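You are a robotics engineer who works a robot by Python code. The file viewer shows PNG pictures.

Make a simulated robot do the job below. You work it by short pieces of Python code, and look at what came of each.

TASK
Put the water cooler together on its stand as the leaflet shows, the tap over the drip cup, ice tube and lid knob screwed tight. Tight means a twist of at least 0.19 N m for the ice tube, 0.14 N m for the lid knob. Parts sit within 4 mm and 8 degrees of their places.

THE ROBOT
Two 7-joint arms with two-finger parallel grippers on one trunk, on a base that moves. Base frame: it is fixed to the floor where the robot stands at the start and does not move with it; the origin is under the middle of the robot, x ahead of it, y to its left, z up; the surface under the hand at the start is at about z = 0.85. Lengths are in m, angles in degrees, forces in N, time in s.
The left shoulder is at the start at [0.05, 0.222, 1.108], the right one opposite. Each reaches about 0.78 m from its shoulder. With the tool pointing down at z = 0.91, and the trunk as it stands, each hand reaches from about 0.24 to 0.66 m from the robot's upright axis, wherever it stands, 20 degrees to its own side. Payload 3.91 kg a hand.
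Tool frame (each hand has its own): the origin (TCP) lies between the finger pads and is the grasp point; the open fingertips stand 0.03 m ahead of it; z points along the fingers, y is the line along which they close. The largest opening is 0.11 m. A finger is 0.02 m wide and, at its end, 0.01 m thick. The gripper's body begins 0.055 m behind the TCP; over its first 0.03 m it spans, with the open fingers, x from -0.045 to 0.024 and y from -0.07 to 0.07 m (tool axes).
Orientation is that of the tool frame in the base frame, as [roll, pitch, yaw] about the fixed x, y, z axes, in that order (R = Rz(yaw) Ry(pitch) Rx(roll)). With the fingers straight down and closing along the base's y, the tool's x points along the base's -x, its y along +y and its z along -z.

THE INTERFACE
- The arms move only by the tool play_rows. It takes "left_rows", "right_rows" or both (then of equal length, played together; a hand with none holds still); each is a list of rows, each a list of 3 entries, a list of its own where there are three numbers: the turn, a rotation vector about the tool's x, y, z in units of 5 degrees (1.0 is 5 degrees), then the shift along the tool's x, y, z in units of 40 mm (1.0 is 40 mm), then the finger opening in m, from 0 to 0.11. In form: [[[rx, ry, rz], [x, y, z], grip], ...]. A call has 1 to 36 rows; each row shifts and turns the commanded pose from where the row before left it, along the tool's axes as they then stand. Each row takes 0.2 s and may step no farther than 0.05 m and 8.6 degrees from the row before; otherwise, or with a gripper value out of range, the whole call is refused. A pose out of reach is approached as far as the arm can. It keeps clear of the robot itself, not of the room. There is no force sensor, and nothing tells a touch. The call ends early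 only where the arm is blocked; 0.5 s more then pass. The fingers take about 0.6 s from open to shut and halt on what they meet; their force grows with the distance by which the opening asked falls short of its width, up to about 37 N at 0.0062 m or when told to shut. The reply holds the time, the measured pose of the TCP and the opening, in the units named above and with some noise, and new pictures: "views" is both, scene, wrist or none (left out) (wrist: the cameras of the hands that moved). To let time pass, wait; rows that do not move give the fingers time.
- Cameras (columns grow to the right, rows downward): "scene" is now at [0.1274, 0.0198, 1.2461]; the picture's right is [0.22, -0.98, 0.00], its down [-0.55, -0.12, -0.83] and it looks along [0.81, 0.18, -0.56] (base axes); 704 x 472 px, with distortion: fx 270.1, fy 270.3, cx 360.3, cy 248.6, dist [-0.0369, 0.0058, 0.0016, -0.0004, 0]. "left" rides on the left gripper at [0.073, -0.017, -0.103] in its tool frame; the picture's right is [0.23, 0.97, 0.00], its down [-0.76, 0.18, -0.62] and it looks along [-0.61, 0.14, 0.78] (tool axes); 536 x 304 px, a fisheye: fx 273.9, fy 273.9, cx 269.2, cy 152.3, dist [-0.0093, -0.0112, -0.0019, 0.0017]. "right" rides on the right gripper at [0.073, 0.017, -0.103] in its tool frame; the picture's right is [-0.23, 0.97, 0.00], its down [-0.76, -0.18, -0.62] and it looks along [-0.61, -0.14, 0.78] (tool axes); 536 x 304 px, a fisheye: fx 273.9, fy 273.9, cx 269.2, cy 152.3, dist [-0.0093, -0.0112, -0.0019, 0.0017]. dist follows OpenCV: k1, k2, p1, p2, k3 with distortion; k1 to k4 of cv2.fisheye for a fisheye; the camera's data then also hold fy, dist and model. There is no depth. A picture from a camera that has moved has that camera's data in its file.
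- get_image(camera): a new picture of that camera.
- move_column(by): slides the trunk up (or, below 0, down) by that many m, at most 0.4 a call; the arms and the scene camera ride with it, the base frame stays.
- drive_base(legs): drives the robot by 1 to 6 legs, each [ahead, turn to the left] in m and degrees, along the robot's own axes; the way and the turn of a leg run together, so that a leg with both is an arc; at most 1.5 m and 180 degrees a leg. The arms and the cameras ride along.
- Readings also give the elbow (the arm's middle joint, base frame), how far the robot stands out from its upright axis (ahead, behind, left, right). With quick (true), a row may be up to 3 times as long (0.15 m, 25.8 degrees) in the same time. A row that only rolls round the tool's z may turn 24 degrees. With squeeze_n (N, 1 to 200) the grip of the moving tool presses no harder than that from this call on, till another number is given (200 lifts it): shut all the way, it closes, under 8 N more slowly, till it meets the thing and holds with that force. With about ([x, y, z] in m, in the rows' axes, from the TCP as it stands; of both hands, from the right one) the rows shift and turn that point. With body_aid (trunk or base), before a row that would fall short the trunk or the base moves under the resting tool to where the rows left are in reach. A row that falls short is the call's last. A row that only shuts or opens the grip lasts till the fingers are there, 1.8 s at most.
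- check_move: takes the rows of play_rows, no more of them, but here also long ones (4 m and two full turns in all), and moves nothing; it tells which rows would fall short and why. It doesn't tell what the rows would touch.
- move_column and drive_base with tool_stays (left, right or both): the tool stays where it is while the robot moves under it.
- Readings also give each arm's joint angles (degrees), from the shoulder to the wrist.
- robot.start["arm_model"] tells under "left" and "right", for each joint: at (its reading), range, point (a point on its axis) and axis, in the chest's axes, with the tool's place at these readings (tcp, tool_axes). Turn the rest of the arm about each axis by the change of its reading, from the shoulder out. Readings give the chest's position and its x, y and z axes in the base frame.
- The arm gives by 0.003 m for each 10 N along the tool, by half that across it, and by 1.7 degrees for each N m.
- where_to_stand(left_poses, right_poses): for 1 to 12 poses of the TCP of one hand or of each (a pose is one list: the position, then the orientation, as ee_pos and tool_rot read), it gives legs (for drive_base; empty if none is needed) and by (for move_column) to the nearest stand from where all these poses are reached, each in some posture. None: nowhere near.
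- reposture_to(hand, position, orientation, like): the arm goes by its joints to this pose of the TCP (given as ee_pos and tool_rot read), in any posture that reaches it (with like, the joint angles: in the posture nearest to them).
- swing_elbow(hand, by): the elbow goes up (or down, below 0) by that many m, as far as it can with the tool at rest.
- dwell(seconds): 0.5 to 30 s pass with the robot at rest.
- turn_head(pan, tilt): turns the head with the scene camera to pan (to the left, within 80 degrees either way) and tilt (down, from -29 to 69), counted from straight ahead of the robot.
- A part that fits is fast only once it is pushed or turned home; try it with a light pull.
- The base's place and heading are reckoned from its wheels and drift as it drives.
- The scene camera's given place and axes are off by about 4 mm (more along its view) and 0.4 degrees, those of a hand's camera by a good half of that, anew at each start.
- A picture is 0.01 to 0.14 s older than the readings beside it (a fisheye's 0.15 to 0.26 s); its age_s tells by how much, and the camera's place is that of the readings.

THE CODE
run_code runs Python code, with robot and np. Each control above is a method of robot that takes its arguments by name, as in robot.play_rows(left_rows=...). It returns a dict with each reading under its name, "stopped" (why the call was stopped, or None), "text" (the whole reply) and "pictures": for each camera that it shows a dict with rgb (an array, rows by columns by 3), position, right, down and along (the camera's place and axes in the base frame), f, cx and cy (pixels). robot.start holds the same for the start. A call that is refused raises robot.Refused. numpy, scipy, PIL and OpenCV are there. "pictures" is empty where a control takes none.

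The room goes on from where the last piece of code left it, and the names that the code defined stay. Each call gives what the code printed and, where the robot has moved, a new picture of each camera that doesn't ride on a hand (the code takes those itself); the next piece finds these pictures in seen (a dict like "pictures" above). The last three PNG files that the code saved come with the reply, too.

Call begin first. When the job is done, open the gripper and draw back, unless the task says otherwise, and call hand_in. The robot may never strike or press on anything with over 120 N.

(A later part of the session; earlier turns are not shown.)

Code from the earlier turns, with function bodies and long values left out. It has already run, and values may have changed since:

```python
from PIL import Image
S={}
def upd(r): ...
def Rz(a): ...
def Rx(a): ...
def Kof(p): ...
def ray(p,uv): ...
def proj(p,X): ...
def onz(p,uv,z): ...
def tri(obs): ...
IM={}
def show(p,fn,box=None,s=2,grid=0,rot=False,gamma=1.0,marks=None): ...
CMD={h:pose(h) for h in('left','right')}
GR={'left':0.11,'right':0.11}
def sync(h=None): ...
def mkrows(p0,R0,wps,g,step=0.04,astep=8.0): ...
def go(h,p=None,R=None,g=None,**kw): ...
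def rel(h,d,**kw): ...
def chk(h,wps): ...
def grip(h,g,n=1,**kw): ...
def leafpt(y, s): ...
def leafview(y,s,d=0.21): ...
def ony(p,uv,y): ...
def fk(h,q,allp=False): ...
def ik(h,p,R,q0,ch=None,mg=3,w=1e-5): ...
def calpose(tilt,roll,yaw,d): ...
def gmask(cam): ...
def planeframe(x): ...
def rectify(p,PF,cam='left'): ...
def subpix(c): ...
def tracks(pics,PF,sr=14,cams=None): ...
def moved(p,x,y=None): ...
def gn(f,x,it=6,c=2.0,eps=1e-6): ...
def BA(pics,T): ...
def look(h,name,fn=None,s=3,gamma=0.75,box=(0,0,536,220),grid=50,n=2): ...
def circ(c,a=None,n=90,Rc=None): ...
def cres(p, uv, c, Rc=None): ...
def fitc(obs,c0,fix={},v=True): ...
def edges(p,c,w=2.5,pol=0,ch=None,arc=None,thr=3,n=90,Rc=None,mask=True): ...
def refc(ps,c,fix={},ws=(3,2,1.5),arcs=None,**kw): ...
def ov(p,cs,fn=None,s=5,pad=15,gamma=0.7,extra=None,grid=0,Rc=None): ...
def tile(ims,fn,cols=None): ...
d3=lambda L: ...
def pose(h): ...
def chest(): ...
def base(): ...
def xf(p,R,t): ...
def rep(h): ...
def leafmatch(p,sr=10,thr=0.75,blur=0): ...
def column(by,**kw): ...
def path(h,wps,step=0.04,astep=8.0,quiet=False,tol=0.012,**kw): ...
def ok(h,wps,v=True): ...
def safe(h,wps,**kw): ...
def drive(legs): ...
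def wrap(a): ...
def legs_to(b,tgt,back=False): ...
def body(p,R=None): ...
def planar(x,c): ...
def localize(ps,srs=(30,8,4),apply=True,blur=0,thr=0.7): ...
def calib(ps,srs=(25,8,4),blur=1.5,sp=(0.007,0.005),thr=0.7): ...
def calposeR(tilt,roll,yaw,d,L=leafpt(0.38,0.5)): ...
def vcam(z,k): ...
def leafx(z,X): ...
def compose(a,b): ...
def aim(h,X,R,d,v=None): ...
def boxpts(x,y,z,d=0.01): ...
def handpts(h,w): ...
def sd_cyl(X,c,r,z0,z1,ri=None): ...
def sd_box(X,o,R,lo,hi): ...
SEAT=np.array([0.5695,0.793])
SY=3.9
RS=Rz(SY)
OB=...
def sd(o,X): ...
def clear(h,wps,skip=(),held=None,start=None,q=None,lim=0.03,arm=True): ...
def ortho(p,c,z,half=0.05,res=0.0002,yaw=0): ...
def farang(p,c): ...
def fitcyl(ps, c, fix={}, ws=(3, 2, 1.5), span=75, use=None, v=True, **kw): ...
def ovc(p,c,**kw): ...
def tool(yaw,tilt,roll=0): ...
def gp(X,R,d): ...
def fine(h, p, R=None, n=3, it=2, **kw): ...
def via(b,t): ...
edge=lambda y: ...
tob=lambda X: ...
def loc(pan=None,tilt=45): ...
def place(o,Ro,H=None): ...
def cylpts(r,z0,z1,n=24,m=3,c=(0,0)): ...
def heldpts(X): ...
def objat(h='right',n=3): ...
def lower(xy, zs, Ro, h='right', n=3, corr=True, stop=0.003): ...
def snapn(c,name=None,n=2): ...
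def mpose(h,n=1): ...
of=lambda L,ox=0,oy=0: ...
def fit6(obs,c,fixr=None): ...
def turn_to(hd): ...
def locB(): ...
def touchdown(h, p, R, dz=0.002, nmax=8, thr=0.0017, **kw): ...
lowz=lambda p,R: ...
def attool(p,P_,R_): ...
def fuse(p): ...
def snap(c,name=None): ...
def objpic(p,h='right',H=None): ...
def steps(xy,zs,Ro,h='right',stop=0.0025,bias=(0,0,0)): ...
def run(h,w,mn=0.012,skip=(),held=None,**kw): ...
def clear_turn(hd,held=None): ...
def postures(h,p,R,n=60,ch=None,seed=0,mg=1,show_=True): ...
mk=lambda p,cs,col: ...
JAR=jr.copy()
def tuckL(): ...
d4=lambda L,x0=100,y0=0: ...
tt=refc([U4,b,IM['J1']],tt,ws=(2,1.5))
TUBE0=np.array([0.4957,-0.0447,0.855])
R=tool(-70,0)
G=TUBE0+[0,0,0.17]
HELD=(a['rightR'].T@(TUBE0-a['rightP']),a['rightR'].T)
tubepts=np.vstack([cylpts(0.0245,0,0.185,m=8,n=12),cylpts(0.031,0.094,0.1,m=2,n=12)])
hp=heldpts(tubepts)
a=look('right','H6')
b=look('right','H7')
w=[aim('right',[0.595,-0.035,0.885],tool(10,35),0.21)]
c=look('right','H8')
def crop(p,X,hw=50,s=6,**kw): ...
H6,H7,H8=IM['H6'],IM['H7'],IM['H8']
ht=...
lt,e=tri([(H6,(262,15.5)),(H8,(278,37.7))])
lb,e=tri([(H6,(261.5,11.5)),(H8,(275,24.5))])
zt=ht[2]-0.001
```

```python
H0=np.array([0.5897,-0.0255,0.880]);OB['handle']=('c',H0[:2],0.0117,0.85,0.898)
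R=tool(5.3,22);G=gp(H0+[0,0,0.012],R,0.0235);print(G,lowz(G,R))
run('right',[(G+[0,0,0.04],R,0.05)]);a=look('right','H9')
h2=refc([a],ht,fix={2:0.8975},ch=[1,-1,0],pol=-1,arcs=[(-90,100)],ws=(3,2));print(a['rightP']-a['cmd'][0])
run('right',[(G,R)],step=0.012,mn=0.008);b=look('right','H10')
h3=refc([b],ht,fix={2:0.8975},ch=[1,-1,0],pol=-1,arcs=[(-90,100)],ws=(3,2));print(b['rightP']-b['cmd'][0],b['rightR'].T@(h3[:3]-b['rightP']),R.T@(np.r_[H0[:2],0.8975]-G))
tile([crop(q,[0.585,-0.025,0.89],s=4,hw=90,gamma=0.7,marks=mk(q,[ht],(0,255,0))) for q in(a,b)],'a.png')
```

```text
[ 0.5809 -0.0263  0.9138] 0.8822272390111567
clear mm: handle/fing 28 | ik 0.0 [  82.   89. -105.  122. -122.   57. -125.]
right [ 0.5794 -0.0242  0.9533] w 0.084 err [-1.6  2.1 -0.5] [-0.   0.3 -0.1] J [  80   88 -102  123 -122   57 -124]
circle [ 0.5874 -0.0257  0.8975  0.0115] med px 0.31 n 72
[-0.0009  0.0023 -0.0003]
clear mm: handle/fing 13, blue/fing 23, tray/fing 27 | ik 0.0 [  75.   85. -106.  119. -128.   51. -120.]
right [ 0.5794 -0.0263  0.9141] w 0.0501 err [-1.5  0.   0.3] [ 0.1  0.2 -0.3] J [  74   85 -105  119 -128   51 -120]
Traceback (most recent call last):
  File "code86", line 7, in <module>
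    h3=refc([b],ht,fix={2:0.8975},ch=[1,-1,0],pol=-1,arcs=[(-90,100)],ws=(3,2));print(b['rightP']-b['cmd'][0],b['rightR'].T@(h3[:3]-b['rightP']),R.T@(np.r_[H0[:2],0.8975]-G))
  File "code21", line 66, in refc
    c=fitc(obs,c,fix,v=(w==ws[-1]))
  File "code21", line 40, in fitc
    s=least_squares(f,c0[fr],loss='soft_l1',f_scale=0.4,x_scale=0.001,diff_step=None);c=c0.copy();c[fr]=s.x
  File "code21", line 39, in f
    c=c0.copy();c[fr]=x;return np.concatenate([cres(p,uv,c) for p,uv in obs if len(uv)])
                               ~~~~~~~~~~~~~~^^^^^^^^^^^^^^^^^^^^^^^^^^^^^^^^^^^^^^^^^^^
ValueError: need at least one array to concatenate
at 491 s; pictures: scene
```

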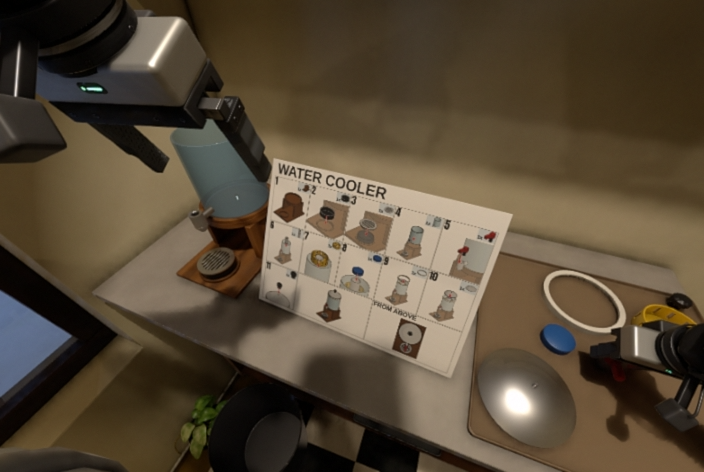

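```python
tile([crop(q,[0.585,-0.025,0.89],s=4,hw=90,gamma=0.5,grid=20,marks=mk(q,[ht],(0,255,0))) for q in(a,b)],'a.png')
print(b['rightP']-b['cmd'][0])
```

```text
[-0.0015  0.0003  0.0001]
at 491 s; pictures: a.png
```

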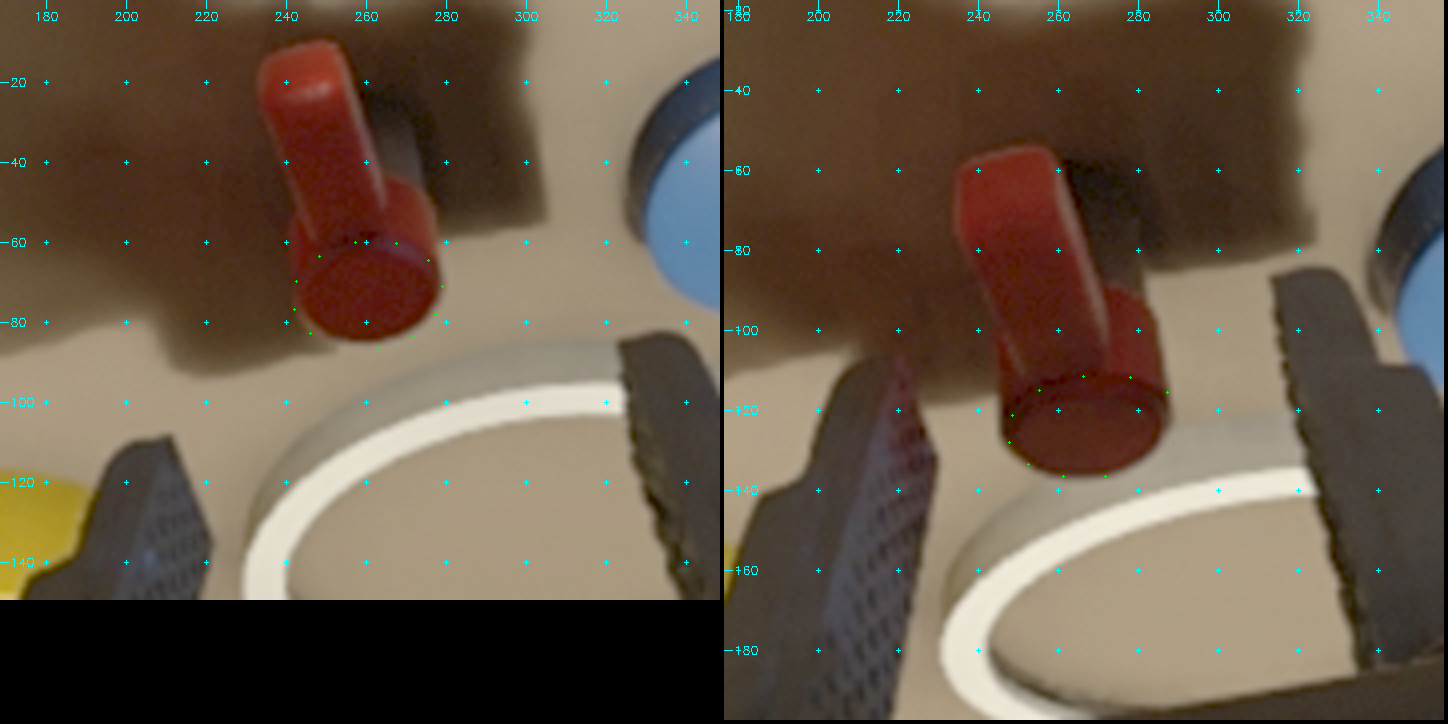

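```python
grip('right',0,squeeze_n=30)
c=look('right','H11');HELD=(b['rightR'].T@(H0-[0.0004,0,0]-b['rightP']),b['rightR'].T@Rz(185.3));print(HELD[0])
del OB['handle']
rel('right',[0,0,0.012],step=0.004);d=look('right','H12')
rel('right',[0,0,0.035],step=0.007);e=look('right','H13')
hcs=[[0,0,0.0175,0.0117],[0,0,0,0.0117],[0,0,-0.02,0.007]]
tile([show(objpic(q),None,s=4,box=(200,0,330,150),gamma=0.5,marks=mk(objpic(q),hcs,(0,255,0))) for q in(c,d,e)],'b.png')
```

```text
grip right 0.0227
[ 0.0034 -0.0004  0.0351]
right [ 0.5793 -0.0246  0.9257] w 0.0227 err [-1.6  1.7 -0.1] [-0.   0.3 -0.2] J [  76   86 -104  120 -126   53 -121]
right [ 0.5793 -0.0247  0.9602] w 0.0227 err [-1.6  1.6 -0.6] [ 0.1  0.2 -0.2] J [  78   89 -100  123 -121   58 -125]
at 496 s; pictures: scene, b.png
```

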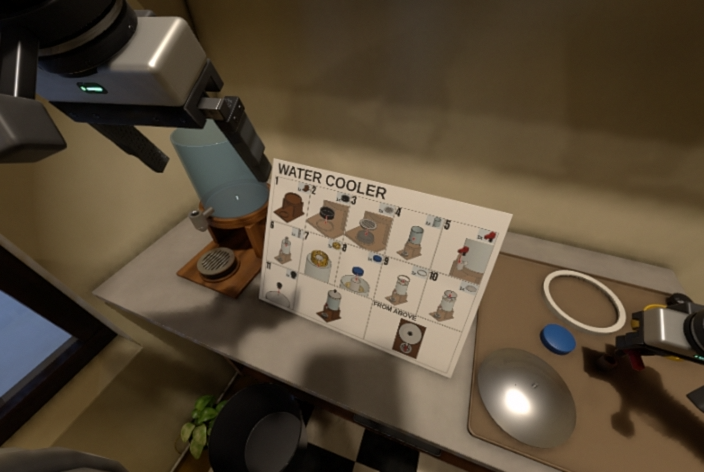

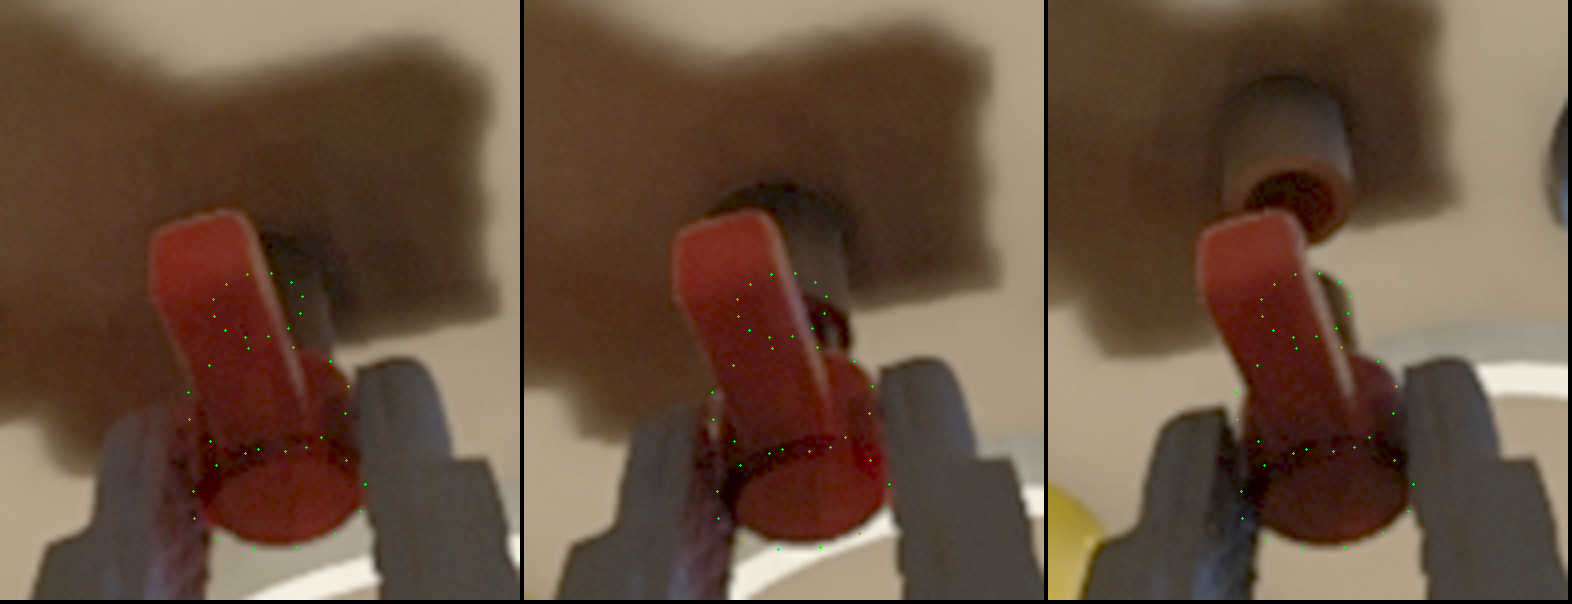

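```python
OB['holder']=('c',H0[:2],0.011,0.85,0.881)
run('right',[([0.56,-0.02,1.1],None),body([0.36,-0.08,1.2],tool(0,22))])
X=CMD['right'][0]+CMD['right'][1]@(HELD[0]);hd=base()[2]
w=[aim('left',X,tool(hd-90,62),0.205)];print(w[0][0],X)
def hands_clear(wl=None,wr=None):
    l=wl or CMD['left'];r=wr or CMD['right']
    A=np.vstack([l[0]+v@l[1].T for v in handpts('left',GR['left']).values()]);Bp=np.vstack([r[0]+v@r[1].T for v in handpts('right',max(GR['right'],S['right_gripper_width'])).values()])
    from scipy.spatial import cKDTree
    d=cKDTree(A).query(Bp)[0].min();print('hands apart',round(d*1000));return d
assert hands_clear(w[0])>0.025
run('left',[(w[0][0]+Rz(hd)@[0,0.08,0.02],w[0][1]),w[0]])
V1=[look('left','H14')]
for dd in([0.004,0.003,0.004],[-0.008,0.003,-0.006]):
    rel('left',dd,quiet=True);rel('right',[0.002,-0.002,0.003],quiet=True);V1.append(look('left'  ,None))
def relpic(p,H=None):
    H=H or HELD;Ro=p['rightR']@H[1];o=p['rightP']+p['rightR']@H[0];return xf(p,Ro.T,-Ro.T@o)
fc=np.array([[sx*.01,-0.0115*sy,z] for sx in(-1,1) for sy in(-1,1) for z in(0.03,0.02,0.01)]);fo=(fc-HELD[0])@HELD[1]
tile([crop(relpic(q),[0,0,0],s=6,hw=48,gamma=0.6,grid=10,marks=mk(relpic(q),hcs,(0,255,0))+[(proj(relpic(q),fo),(255,255,0))]) for q in V1],'a.png')
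```

```text
clear mm:  | ik 0.0 [108.  32. -78. 124. -87. 100. -88.]
right [0.4765 0.2672 1.2012] w 0.0227 err [-1.7  1.   1.2] [ 0.3  0.3 -0.2] J [111  32 -81 124 -85  97 -88]
[0.4672 0.3425 1.213 ] [0.488  0.2686 1.1662]
hands apart 18
Traceback (most recent call last):
  File "code89", line 11, in <module>
    assert hands_clear(w[0])>0.025
           ^^^^^^^^^^^^^^^^^^^^^^^
AssertionError
at 499 s; pictures: scene
```

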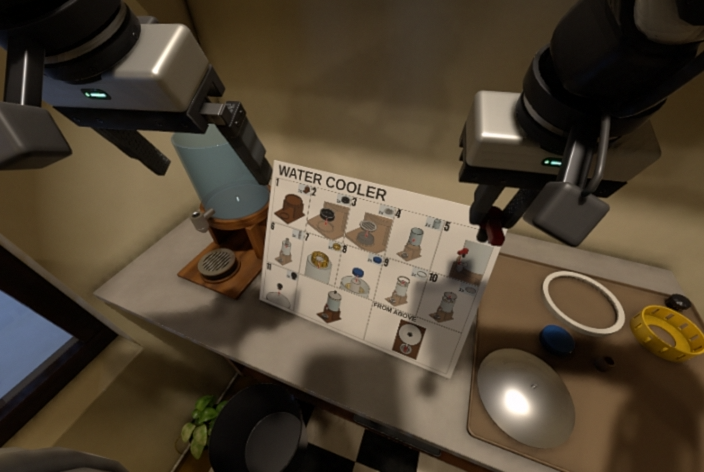

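```python
w=[aim('left',X,tool(hd-90,68),0.225)]
assert hands_clear(w[0])>0.025
run('left',[(w[0][0]+Rz(hd)@[0,0.08,0.02],w[0][1]),w[0]])
V1=[look('left','H14')]
for dd in([0.004,0.003,0.004],[-0.008,0.003,-0.006]):
    rel('left',dd,quiet=True);rel('right',[0.002,-0.002,0.003],quiet=True);V1.append(look('left'  ,None))
def relpic(p,H=None):
    H=H or HELD;Ro=p['rightR']@H[1];o=p['rightP']+p['rightR']@H[0];return xf(p,Ro.T,-Ro.T@o)
fc=np.array([[sx*.01,0.0225,z] for sx in(-1,1) for z in(0.03,0.02,0.01)]);fo=(fc-HELD[0])@HELD[1]
tile([crop(relpic(q),[0,0,0],s=6,hw=48,gamma=0.6,grid=10,marks=mk(relpic(q),hcs,(0,255,0))+[(proj(relpic(q),fo),(255,255,0))]) for q in V1],'a.png')
```

```text
hands apart 35
clear mm:  | ik 0.0 [ 85.  54. -76. 122. 127. -38. -37.]
left [0.4582 0.3649 1.207 ] w 0.1101 err [-0.8 -0.6  1.3] [0.1 0.2 0.1] J [ 86  54 -77 122 127 -39 -36]
at 506 s; pictures: scene, a.png
```

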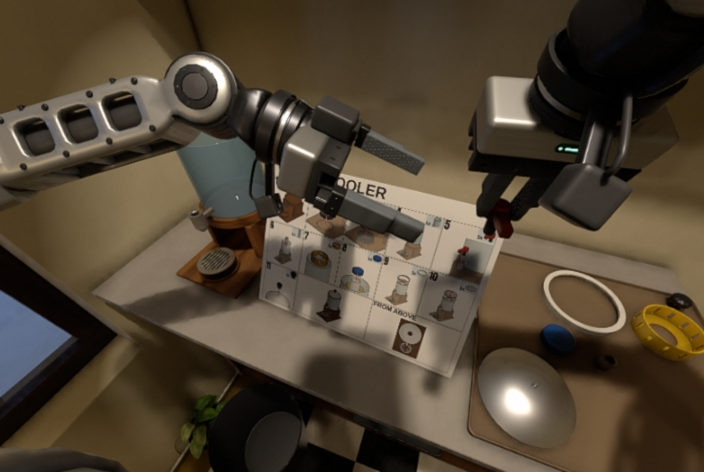

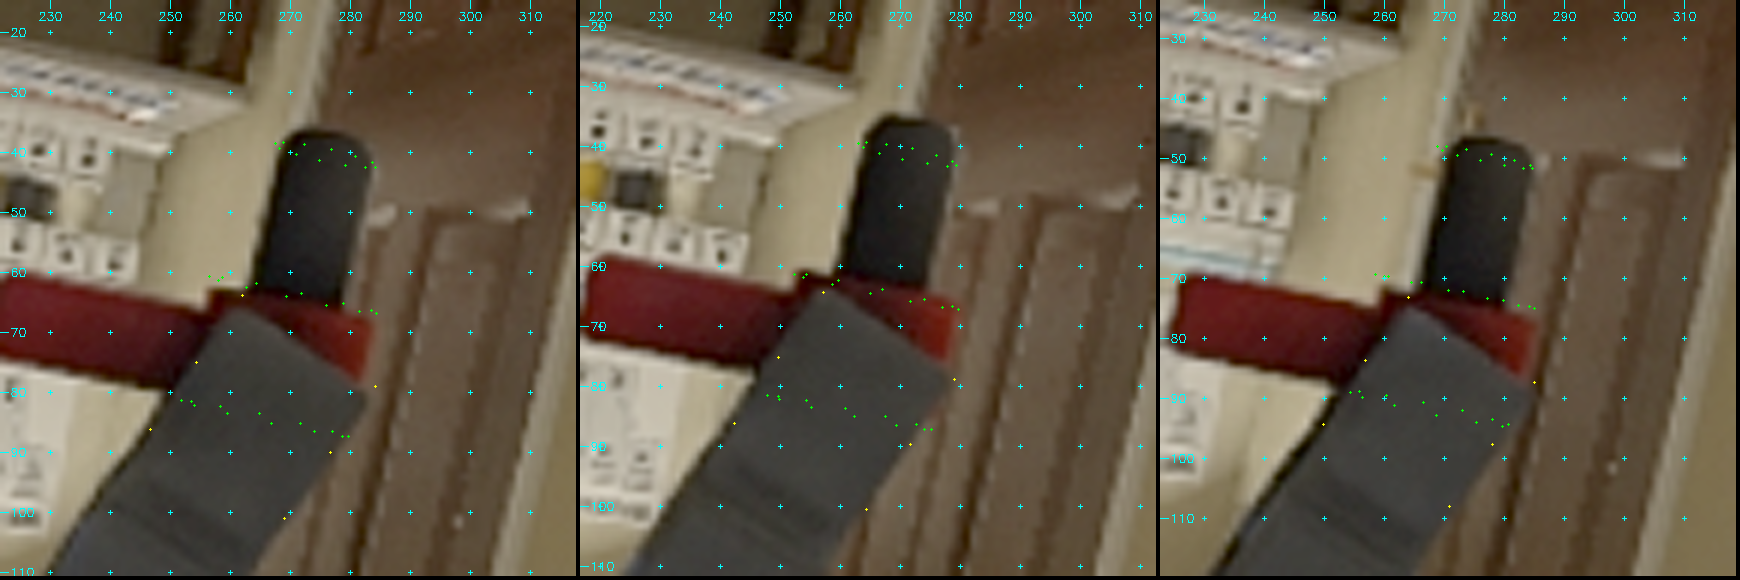

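```python
run('left',[(CMD['left'][0]+Rz(hd)@[0,0.08,0.02],None),body([0.33,0.22,1.24],tool(0,25))])
run('right',[body([0.36,-0.2,1.24],tool(-10,22))])
hpts=np.vstack([cylpts(0.0065,-0.0225,0,n=8),cylpts(0.0117,0,0.018,n=8),boxpts((0,0.041),(-.006,.006),(.004,.016))]);hp=heldpts(hpts)
assert clear_turn(98,hp)>0.03
turn_to(98);upd(robot.turn_head(pan=-48,tilt=42));p=snapn('scene');localize([p],srs=(45,10,4),blur=1.5)
Ro=Rz(SY+180);TAP=SEAT-0.1122*RS[:2,0]
w=[place([0.36,0.72,1.14],Ro),place([TAP[0]-0.02,TAP[1],1.09],Ro)]
run('right',w,held=hp);a=look('right','H15')
run('right',[place([TAP[0]-0.005,TAP[1]+0.025,1.065],Ro)],held=hp);b=look('right','H16')
run('right',[place([TAP[0]-0.005,TAP[1]-0.025,1.065],Ro)],held=hp);c=look('right','H17')
tile([crop(q,[*TAP,1.025],s=6,hw=48,gamma=0.6,grid=10,marks=mk(q,[[*TAP,1.021,0.013],[*TAP,1.021,0.007]],(0,255,0))) for q in(a,b,c)],'b.png')
```

```text
clear mm:  | ik 0.0 [ 116.   64.  -73.  135.  104. -103.   72.]
left [0.3661 0.5453 1.2407] w 0.1101 err [-0.  -0.8  0.7] [0.1 0.  0.1] J [ 119   63  -75  134  104 -102   72]
clear mm:  | ik 0.0 [116.  54. -76. 126. -79. 106. -97.]
right [0.5098 0.1516 1.2408] w 0.0227 err [-1.7  0.7  0.8] [ 0.4  0.  -0.2] J [116  54 -76 126 -79 105 -97]
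turn clear: leaflet/rightheld 81, leaflet/rightfing 100, leaflet/rightarm 119, shelf/rightarm 140
drive None  [ 0.1127  0.242  98.8103]
loc dx,dy mm [ 0.9044 -0.3655] deg -1.637 n 146 med 0.1
base [ 0.1136  0.2416 97.1736]
clear mm:  | ik 0.0 [ 106.   51. -101.   83.  -99.  104.  -58.]
right [0.4274 0.7865 1.1252] w 0.0227 err [-0.3  1.4  1.3] [ 0.1 -0.   0.2] J [ 116   48 -118   83  -90   97  -58]
clear mm: tap/held 21 | ik 0.0 [ 112.   46. -118.   75.  -91.   93.  -62.]
right [0.4409 0.8095 1.0991] w 0.0227 err [-1.8 -0.6  0.2] [ 0.1 -0.2  0.3] J [ 112   46 -118   75  -92   93  -62]
clear mm: tap/held 20, jar/held 30 | ik 0.0 [ 116.   54. -119.   91.  -93.   95.  -55.]
right [0.4417 0.761  1.099 ] w 0.0227 err [-1.   0.9  0.1] [-0.   0.3 -0.3] J [ 116   54 -120   91  -93   95  -54]
at 525 s; pictures: scene, b.png
```

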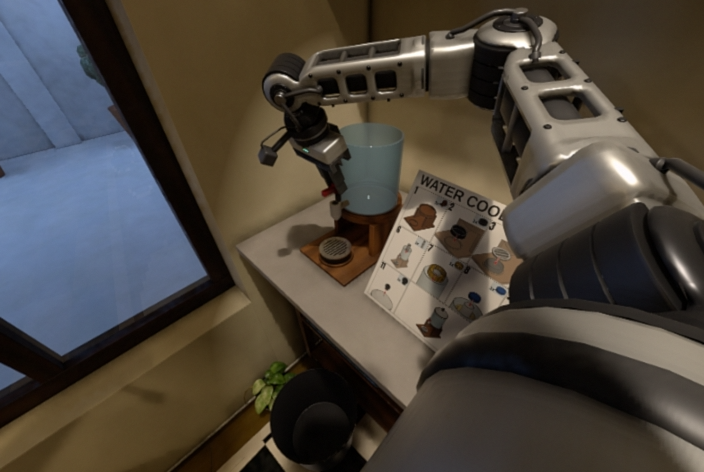

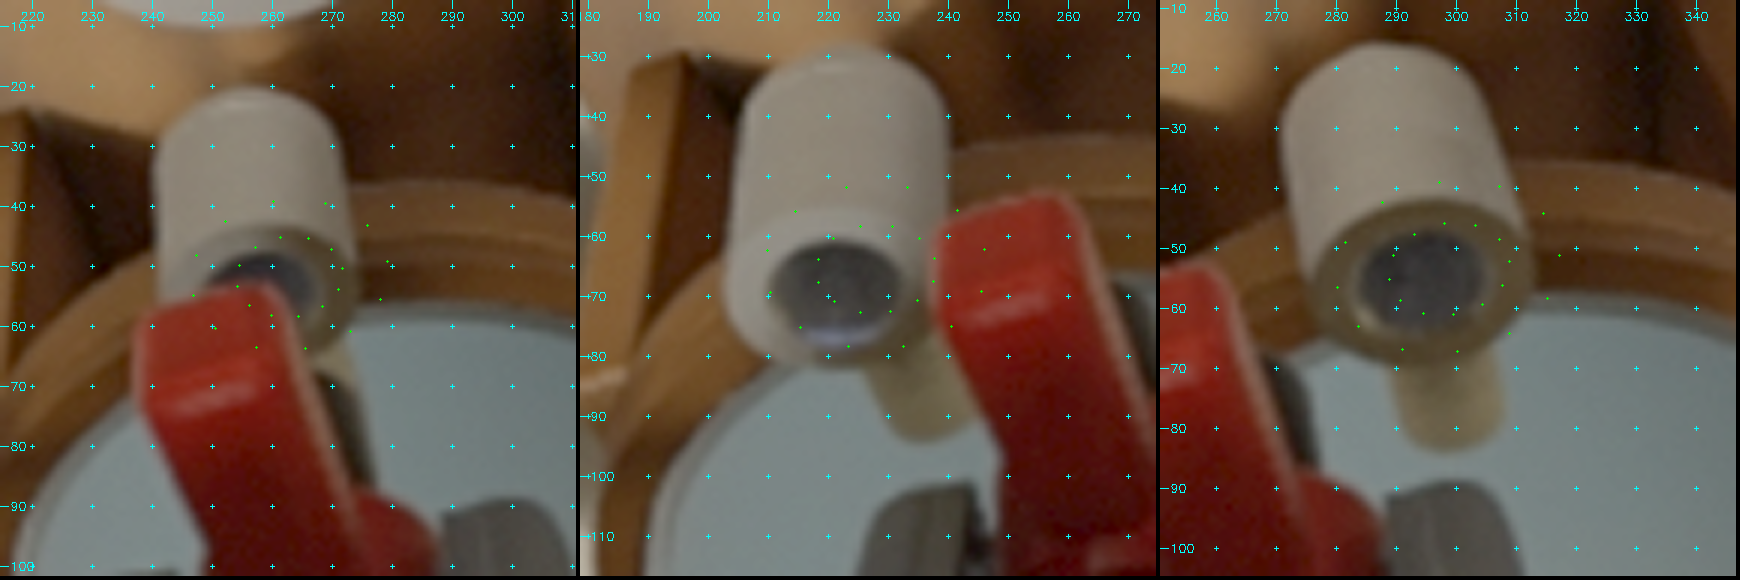

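```python
X=np.r_[TAP[0],TAP[1]-0.003,1.022]
w=[aim('right',X+[0,-0.035,0],tool(4,2),0.26)];print(w[0][0]);run('right',[([0.41,0.76,1.13],None)]+w,held=hp);d=look('right','H18')
w=[aim('right',X+[0,-0.035,0],tool(4,55),0.2)];print(w[0][0]);run('right',[([0.39,0.76,1.12],tool(4,25))]+w,held=hp);e=look('right','H19')
tile([crop(q,[*TAP,1.02],s=8,hw=36,gamma=0.6,grid=10) for q in(d,e)],'a.png')
```

```text
[0.4396 0.7499 1.163 ]
clear mm:  | ik 0.0 [ 121.   61. -111.   86.  -78.   98.  -64.]
right [0.4387 0.7508 1.1633] w 0.0227 err [-0.9  0.9  0.3] [-0.   0.2  0.1] J [ 120   61 -110   85  -78   98  -64]
[0.3921 0.7418 1.0765]
clear mm:  | ik 0.0 [ 110.   34. -128.   96. -104.  110.  -32.]
right [0.3925 0.7421 1.0773] w 0.0227 err [0.4 0.3 0.8] [ 0.2 -0.1  0. ] J [ 112   33 -130   96 -102  108  -32]
at 529 s; pictures: scene, a.png
```

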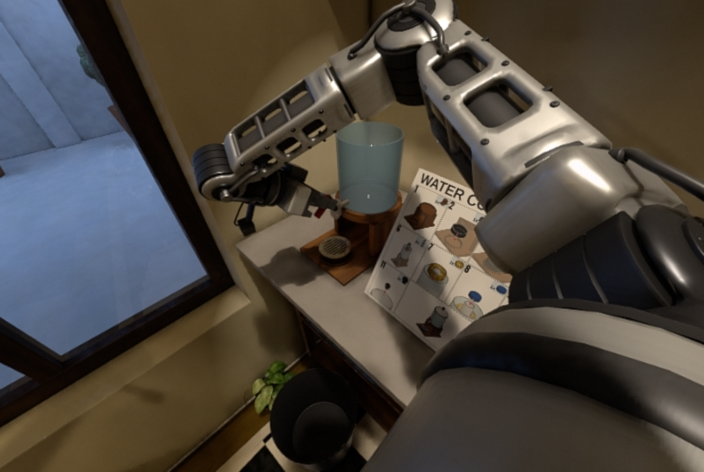

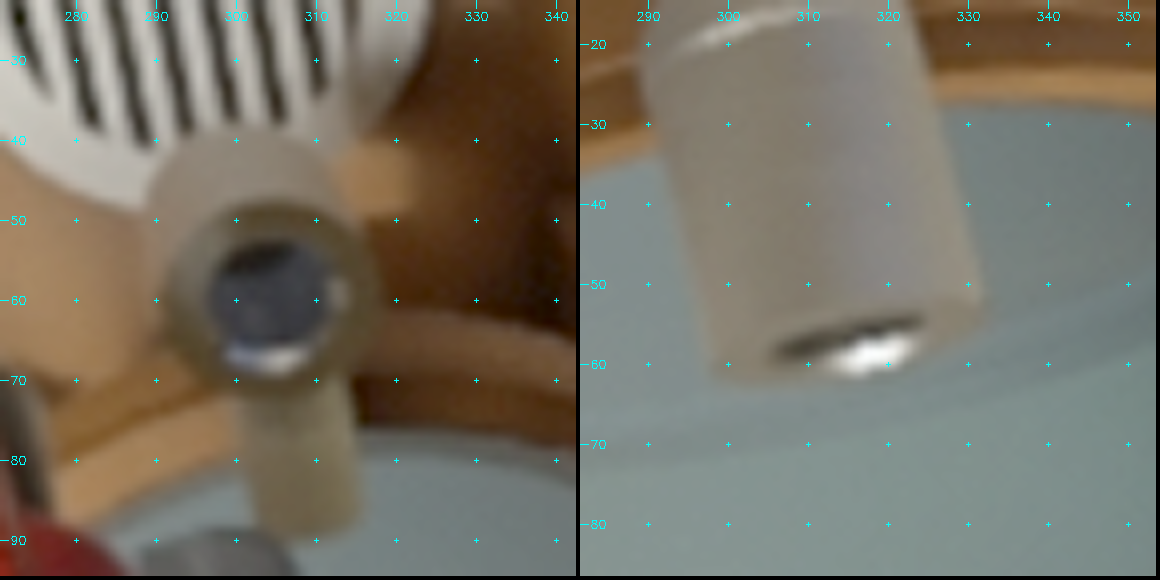

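```python
ob=[(IM['H15'],[(241.2,56),(258,43.2),(274.2,52)]),(IM['H16'],[(202.7,70),(222,55),(222,81.8),(208,78.5)]),(IM['H17'],[(276,57),(295,41.7),(313.3,55),(294,69.3)]),(d,[(290.8,61),(304.5,47.7),(318.3,60),(304.5,72.6)]),(e,[(297.5,61),(332.5,53),(316,61.5),(304,63)])]
tc_=fitc(ob,[*X,0.013])
for o in ob[1:4]: fitc([o],tc_,fix={2:tc_[2],3:tc_[3]})
for q,_ in ob: print(np.round((q['rightP']-q['cmd'][0])*1000,1))
tile([crop(q,tc_[:3],s=7,hw=26,gamma=0.6,marks=[(proj(q,circ(tc_,n=24)),(0,255,0)),(proj(q,circ([*tc_[:3],0.0075],n=16)),(255,0,0))]) for q,_ in ob],'a.png')
```

```text
circle [0.4567 0.7818 1.0245 0.0128] med px 0.3 n 19
circle [0.4565 0.7807 1.0245 0.0128] med px 0.17 n 4
circle [0.4564 0.7822 1.0245 0.0128] med px 0.23 n 4
circle [0.4566 0.782  1.0245 0.0128] med px 0.11 n 4
[-0.6  0.3  0.6]
[-1.5 -0.2 -0. ]
[-1.1  0.2 -0.3]
[-1.2  0.5  0.3]
[-0.1  0.1  0.6]
at 529 s; pictures: a.png
```

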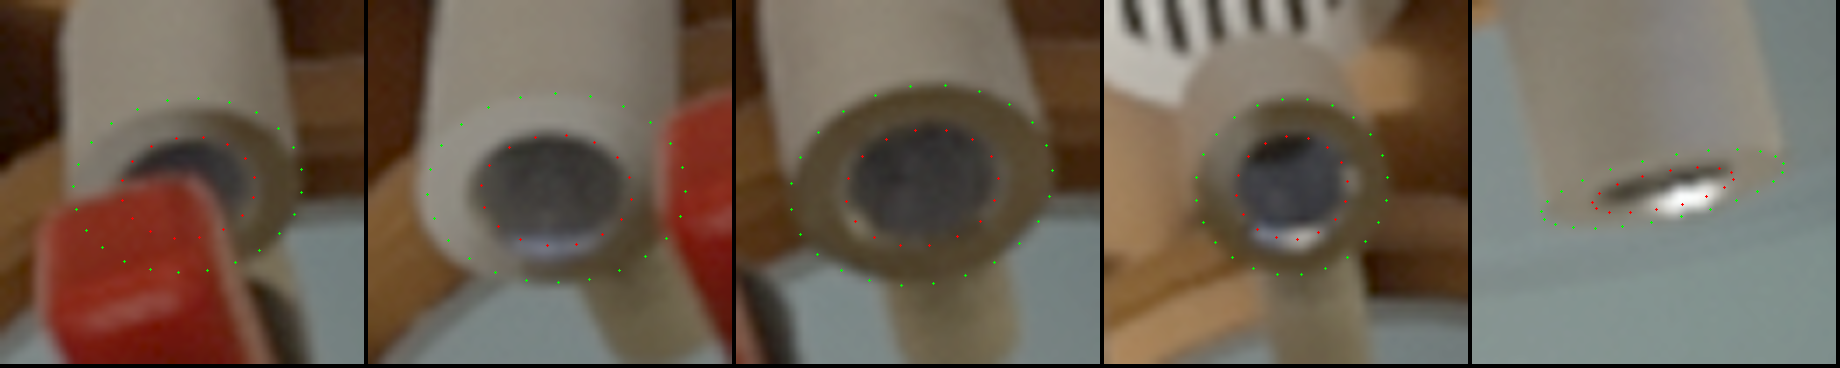

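```python
tg=tc_[:2].copy();bias=(-0.0009,0.0002,0.0002)
OB['tap']=('c',tg,0.013,0.975,1.0245)
run('right',[place([tg[0]-0.03,tg[1]-0.02,1.07],Ro),place([*tg,1.06],Ro)],held=hp,mn=0.008)
p=steps(tg,[1.054,1.049,1.046,1.043,1.040,1.036],Ro,bias=bias,stop=0.0016)
tile([show(p,None,s=4,box=(200,20,340,160),gamma=0.6)],'b.png')
```

```text
clear mm: tap/held 13, jar/held 26, jar/fing 27, jar/body 29 | ik 0.0 [ 115.   51. -121.   85.  -92.   93.  -58.]
right [0.4472 0.7816 1.0933] w 0.0227 err [ 0.5  0.1 -0.6] [0.3 0.2 0. ] J [ 114   51 -120   85  -92   93  -58]
z 1.0540 err [0.7 0.1 0.3] [0.3 0.1 0.1] w 0.0227
z 1.0490 err [ 0.2  0.4 -0.6] [0.3 0.1 0.1] w 0.0227
z 1.0460 err [1.3 0.  0. ] [0.3 0.1 0. ] w 0.0227
z 1.0430 err [0.5 0.1 0. ] [0.1 0.2 0. ] w 0.0227
z 1.0400 err [1.2 0.  0.3] [0.1 0.1 0. ] w 0.0227
z 1.0360 err [0.7 1.  0.2] [0.3 0.1 0.1] w 0.0227
at 537 s; pictures: scene, b.png
```

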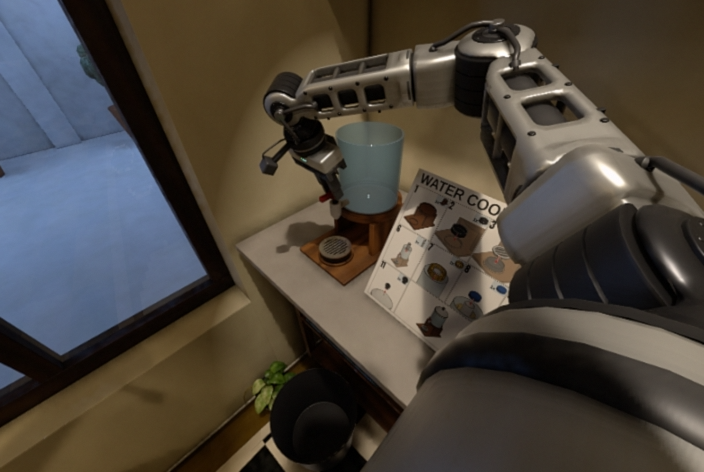

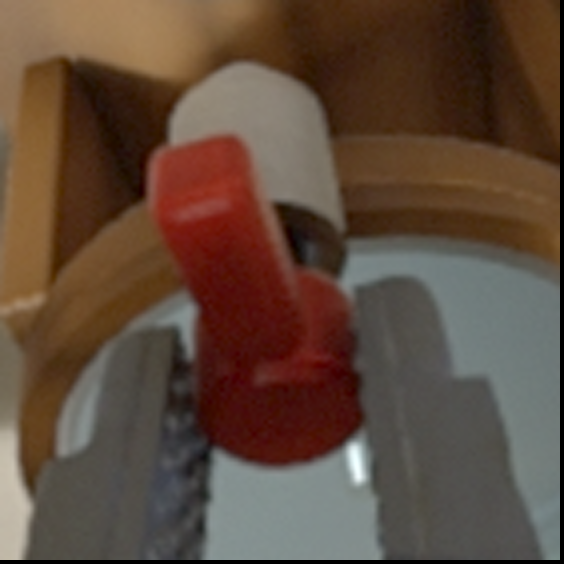

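```python
wl=[([0.08,0.58,1.13],tool(55,45)),aim('left',[*tg,1.03],tool(48,66),0.33)];print(wl[1][0])
assert hands_clear(wl[1])>0.03
run('left',wl);L0=look('left','H20');s0=snapn('scene')
p=steps(tg,[1.033,1.030,1.028,1.026,1.0245,1.023],Ro,bias=(-0.0004,0.0002,0.0002),stop=0.0014)
L1=look('left','H21');s1=snapn('scene')
tile([crop(q,[tg[0]+0.02,tg[1],1.025],s=7,hw=55,gamma=0.6) for q in(L0,L1)]+[crop(q,[*SEAT,1.07],s=7,hw=55,gamma=0.7,marks=mk(q,[JAR],(255,0,0))) for q in(s0,s1)],'a.png',2)
```

```text
[0.3271 0.6238 1.0815]
hands apart 88
clear mm:  | ik 0.0 [  83.  -12. -100.  101.   15.  -64.   86.]
left [0.3255 0.6244 1.0833] w 0.1101 err [-1.7  0.6  1.8] [-0.1 -0.1  0.2] J [  83  -12 -100  101   15  -64   86]
z 1.0330 err [0.1 0.5 0.3] [0.2 0.  0. ] w 0.0227
z 1.0300 err [-0.4  0.5  0.3] [0.2 0.1 0.1] w 0.0227
z 1.0280 err [0.4 0.1 0.3] [0.2 0.1 0. ] w 0.0227
z 1.0260 err [0.1 1.  0.5] [0.2 0.1 0. ] w 0.0227
z 1.0245 err [ 0.3 -0.2  0.3] [0.2 0.1 0.1] w 0.0227
z 1.0230 err [-0.3 -0.1  0.3] [0.3 0.1 0. ] w 0.0227
at 549 s; pictures: scene, a.png
```

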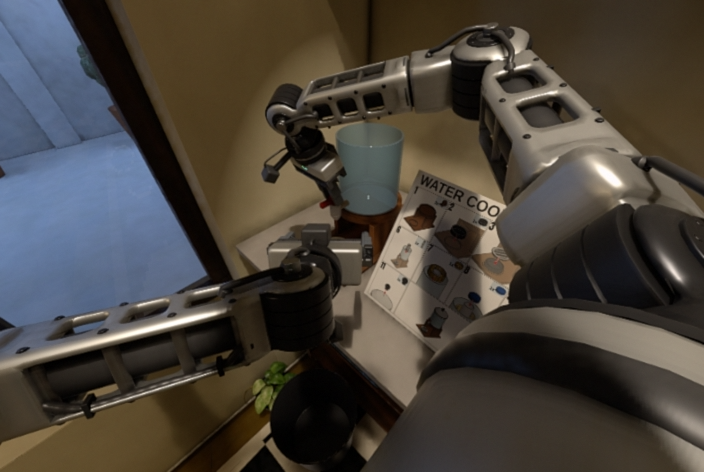

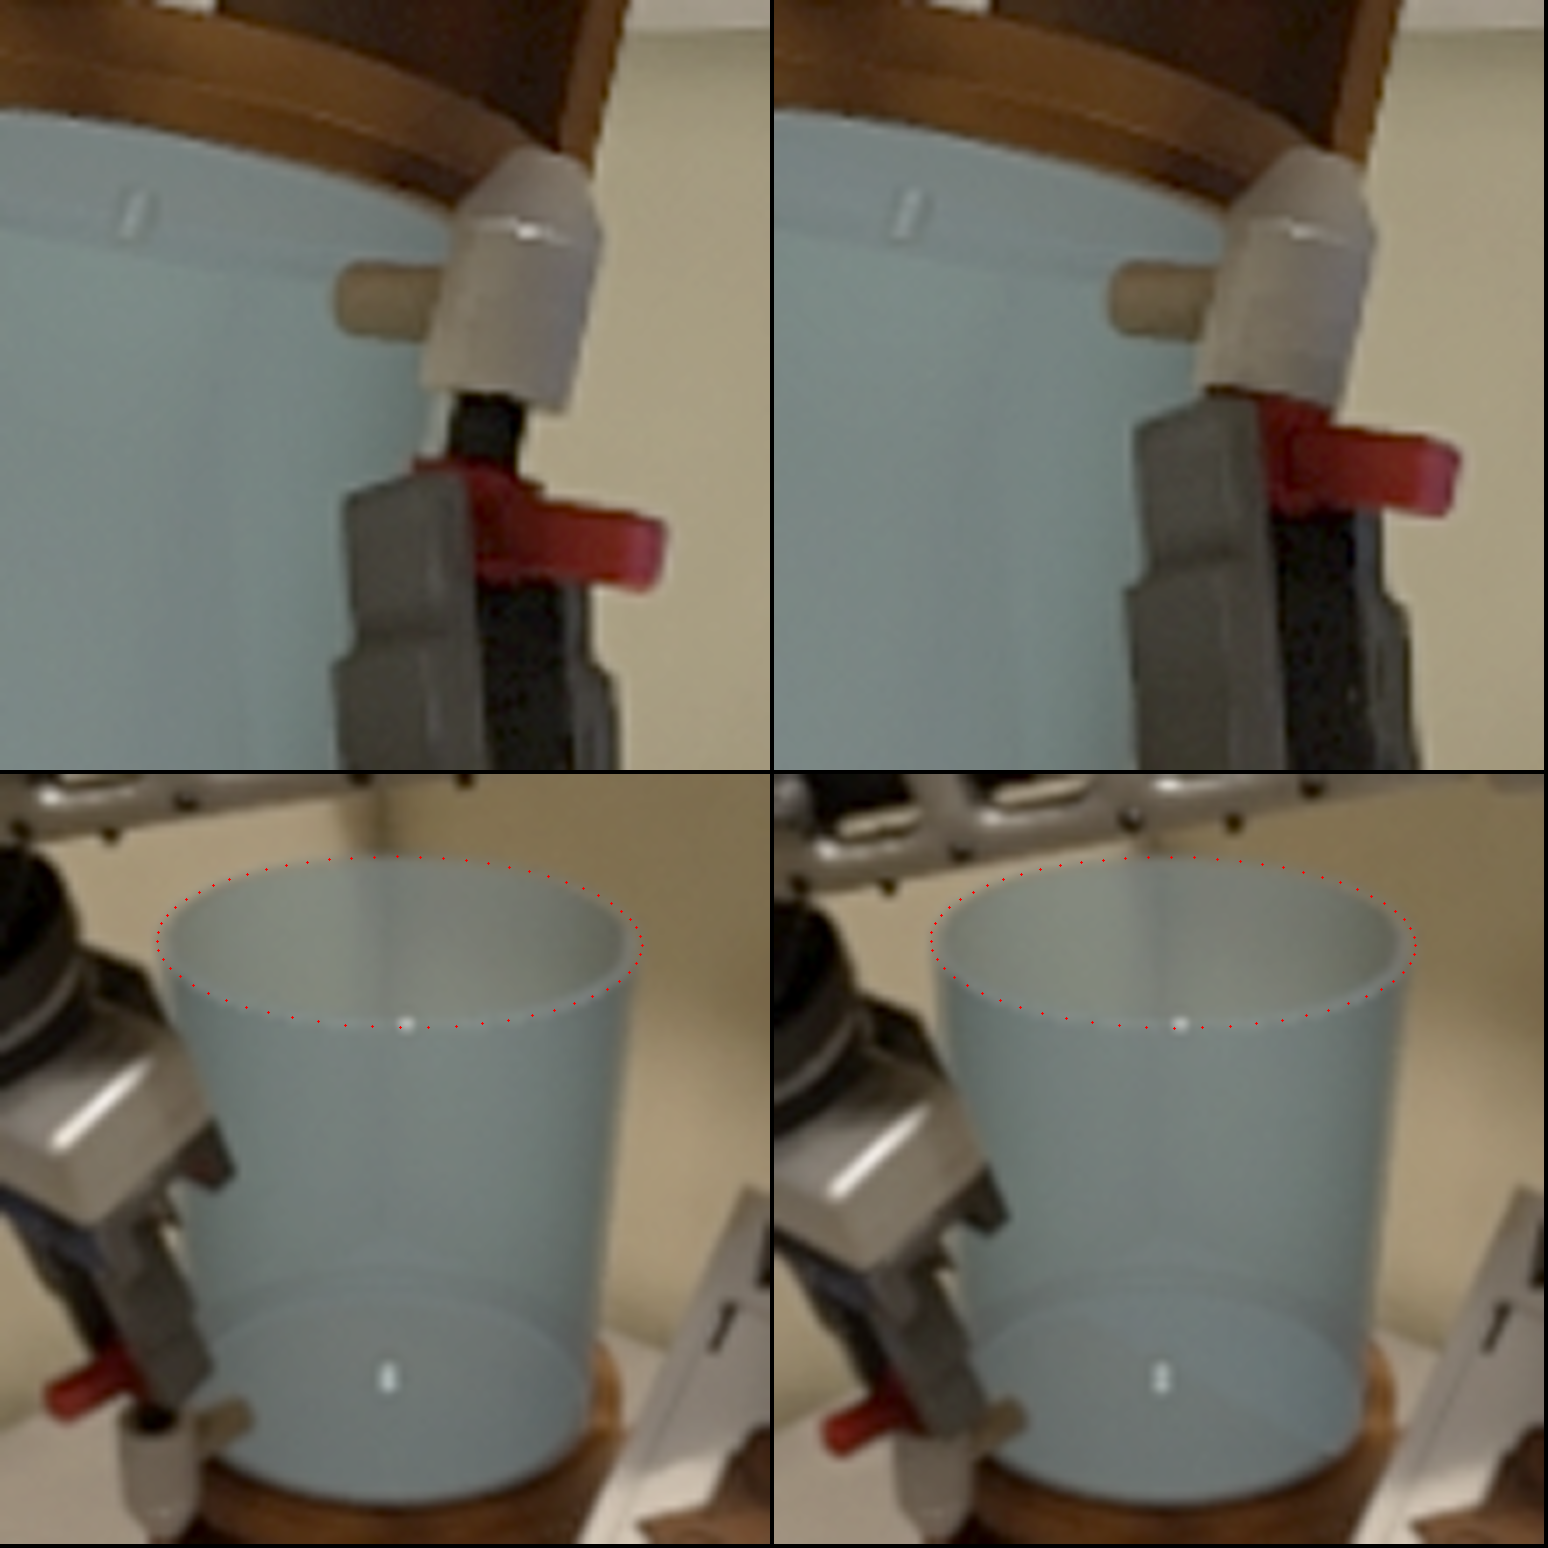

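```python
p=steps(tg,[1.022,1.021,1.020],Ro,bias=(-0.0004,0.0002,0.0002),stop=0.0016)
L2=look('left','H22')
go('right',*place([*tg,1.0228],Ro),quiet=True)
grip('right',0.05)
R=CMD['right'][1]
OB['tap']=('c',tg,0.013,0.975,1.042)
go('right',CMD['right'][0]-0.05*R[:,2],step=0.012);a=look('right','H23');L3=look('left','H24')
tile([crop(q,[tg[0],tg[1],1.025],s=8,hw=32,gamma=0.6) for q in(L1,L2,L3)]+[ortho(a,tg,1.041,half=0.06,res=0.00024,yaw=SY)],'b.png',4)
```

```text
z 1.0220 err [-0.4 -0.1  1.2] [0.3 0.1 0.1] w 0.0227
z 1.0210 err [-0.6 -0.2  1.9] [ 0.4 -0.   0. ] w 0.0227
held up at 1.0229
grip right 0.0498
right [0.4282 0.7801 1.103 ] w 0.0498 err [-0.  -0.1 -0.1] [-0.   0.5  0. ] J [ 115   49 -119   85  -91   94  -56]
at 555 s; pictures: scene
```

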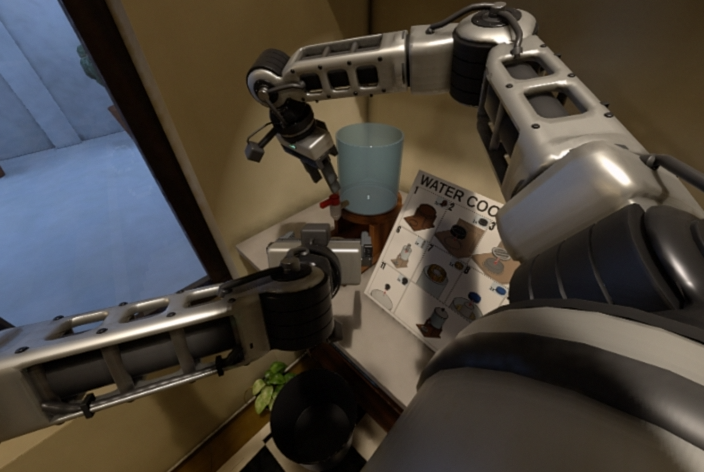

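View /workdir/runs/start0/b.png

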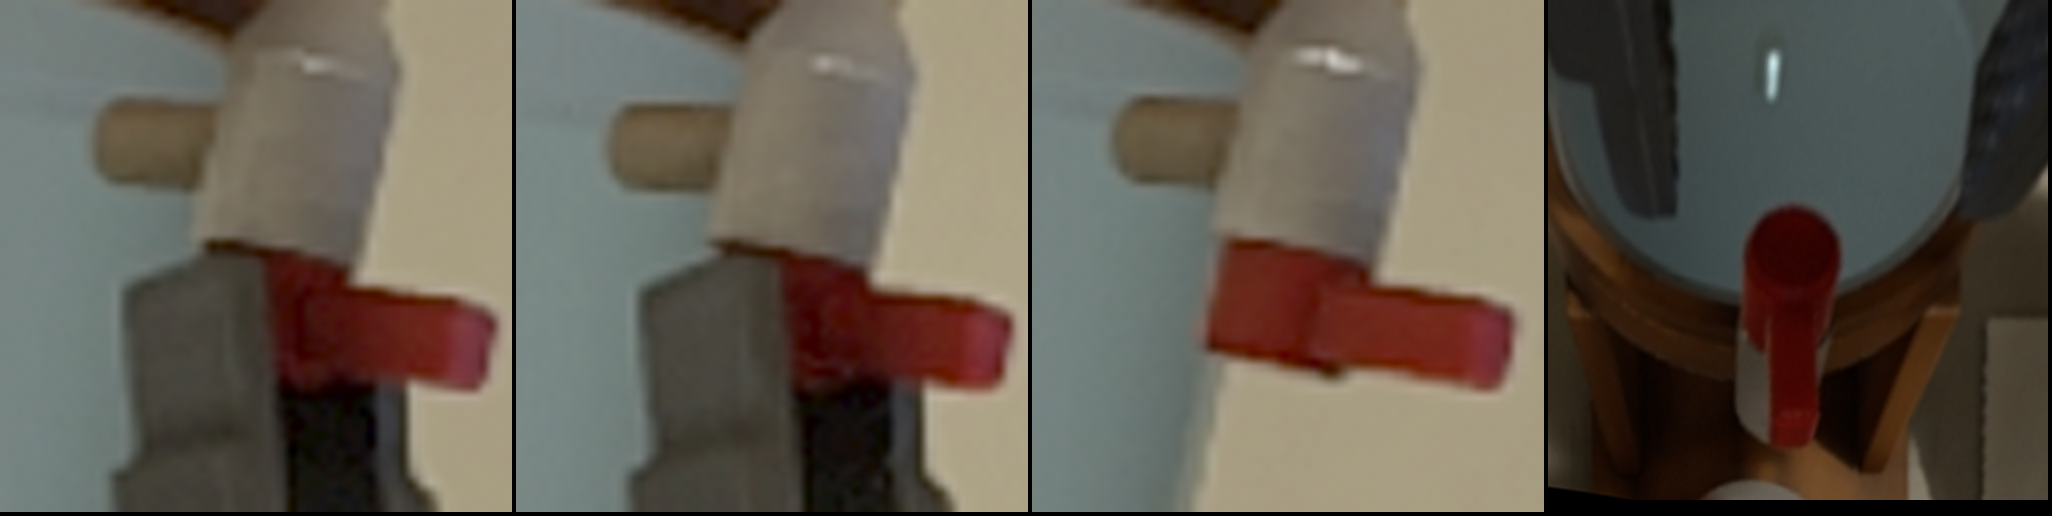

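```python
_tile=tile
def tile(ims,fn,cols=None):
    _tile(ims,fn,cols);im=Image.open(fn)
    if max(im.size)>1900: s=1900/max(im.size);im.resize((int(im.size[0]*s),int(im.size[1]*s)),Image.LANCZOS).save(fn);print('scaled',s)
OB['lever']=('b',np.r_[tg,1.027],RS,(-0.042,-0.006,0),(0,0.006,0.014))
def tuckL(): run('left',[([0.08,0.58,1.15],tool(55,40)),body([0.33,0.22,1.24],tool(0,25))])
def tuckR(g=0.11,**kw): run('right',[([0.37,0.70,1.22],tool(40,18)),body([0.36,-0.2,1.24],tool(-20,25),)+(g,)],**kw)
tuckL();tuckR()
assert clear_turn(10)>0.03
turn_to(10);p=loc(pan=15)
R=tool(-70,0)
run('right',[([0.50,-0.1,1.2],tool(-40,10)),([0.499,-0.204,1.13],R,0.09)]);a=look('right','U8')
run('right',[([0.499,-0.204,1.085],R)]);b=look('right','U9')
t2=refc([a,b],[0.499,-0.204,1.04,0.0248],fix={2:1.04},ws=(4,3,2,1.5))
tile([ov(q,[t2],s=4) for q in(a,b)],'a.png')
```

```text
clear mm:  | ik 0.0 [ 116.   64.  -72.  134.  103. -103.   72.]
left [-0.1471  0.5411  1.2407] w 0.1101 err [-1.3 -0.4  0.7] [ 0.  -0.3 -0.1] J [ 115   64  -72  134  103 -103   72]
clear mm:  | ik 0.0 [ 136.   51. -100.  127.  -77.   96.  -88.]
right [0.2663 0.6231 1.241 ] w 0.1102 err [-0.8 -0.7  1. ] [ 0.2 -0.1  0.1] J [ 136   51 -100  127  -76   96  -88]
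turn clear: leaflet/rightfing 95, shelf/rightarm 105, leaflet/rightarm 158, leaflet/leftfing 172
drive None  [0.115  0.2434 8.5736]
loc dx,dy mm [-0.8658  0.611 ] deg 2.251 n 262 med 0.08
base [ 0.1142  0.244  10.8244]
clear mm:  | ik 0.0 [116.  99. -96. 104. -89. 111. -94.]
right hand would fall short: row 2 (row 2: joint 1, 6 at its end (1 is at the shoulder); short by 0.111 m and 28.0 degrees; another posture of the arm reaches the last pose; with body_aid the robot looks for a place from which the rows are in reach)
Traceback (most recent call last):
  File "code97", line 13, in <module>
    run('right',[([0.50,-0.1,1.2],tool(-40,10)),([0.499,-0.204,1.13],R,0.09)]);a=look('right','U8')
    ~~~^^^^^^^^^^^^^^^^^^^^^^^^^^^^^^^^^^^^^^^^^^^^^^^^^^^^^^^^^^^^^^^^^^^^^^^
  File "code67", line 12, in run
    return safe(h,w,**kw)
  File "code24", line 20, in safe
    if not ok(h,wps): raise RuntimeError('not in reach')
                      ^^^^^^^^^^^^^^^^^^^^^^^^^^^^^^^^^^
RuntimeError: not in reach
at 568 s; pictures: scene
```

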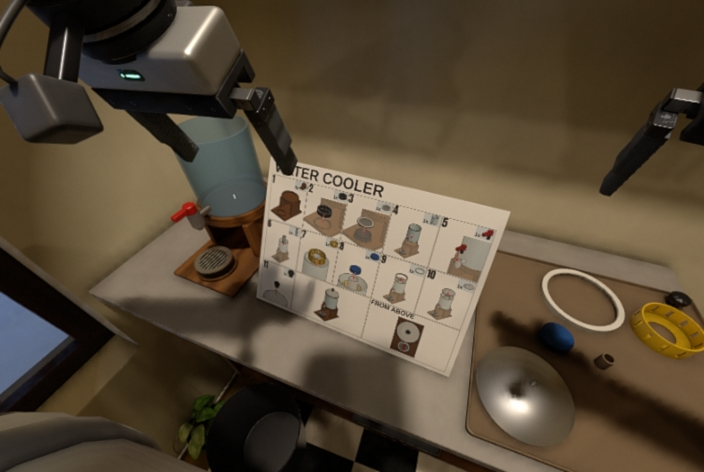

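```python
run('right',[([0.55,-0.05,1.14],tool(-30,18)),([0.51,-0.19,1.11],tool(-65,5),0.09),([0.499,-0.204,1.105],R)]);a=look('right','U8')
run('right',[([0.499,-0.204,1.078],R)]);b=look('right','U9')
t2=refc([a,b],[0.499,-0.204,1.04,0.0248],fix={2:1.04},ws=(4,3,2,1.5))
tile([ov(q,[t2],s=4) for q in(a,b)],'a.png')
```

```text
clear mm:  | ik 0.0 [ 129.  102. -111.  106.  -92.  109.  -94.]
right [ 0.4983 -0.2048  1.1049] w 0.09 err [-0.7 -0.8 -0.1] [ 0.1  0.3 -0.1] J [ 123  101 -105  106  -91  109  -94]
clear mm: tube/fing 21 | ik 0.0 [ 121.  102. -108.  107.  -93.  104.  -94.]
right [ 0.4978 -0.2037  1.0779] w 0.09 err [-1.2  0.3 -0.1] [0.1 0.1 0.1] J [ 120  102 -107  106  -92  104  -94]
circle [ 0.4991 -0.2035  1.04    0.0229] med px 0.38 n 130
at 573 s; pictures: scene, a.png
```

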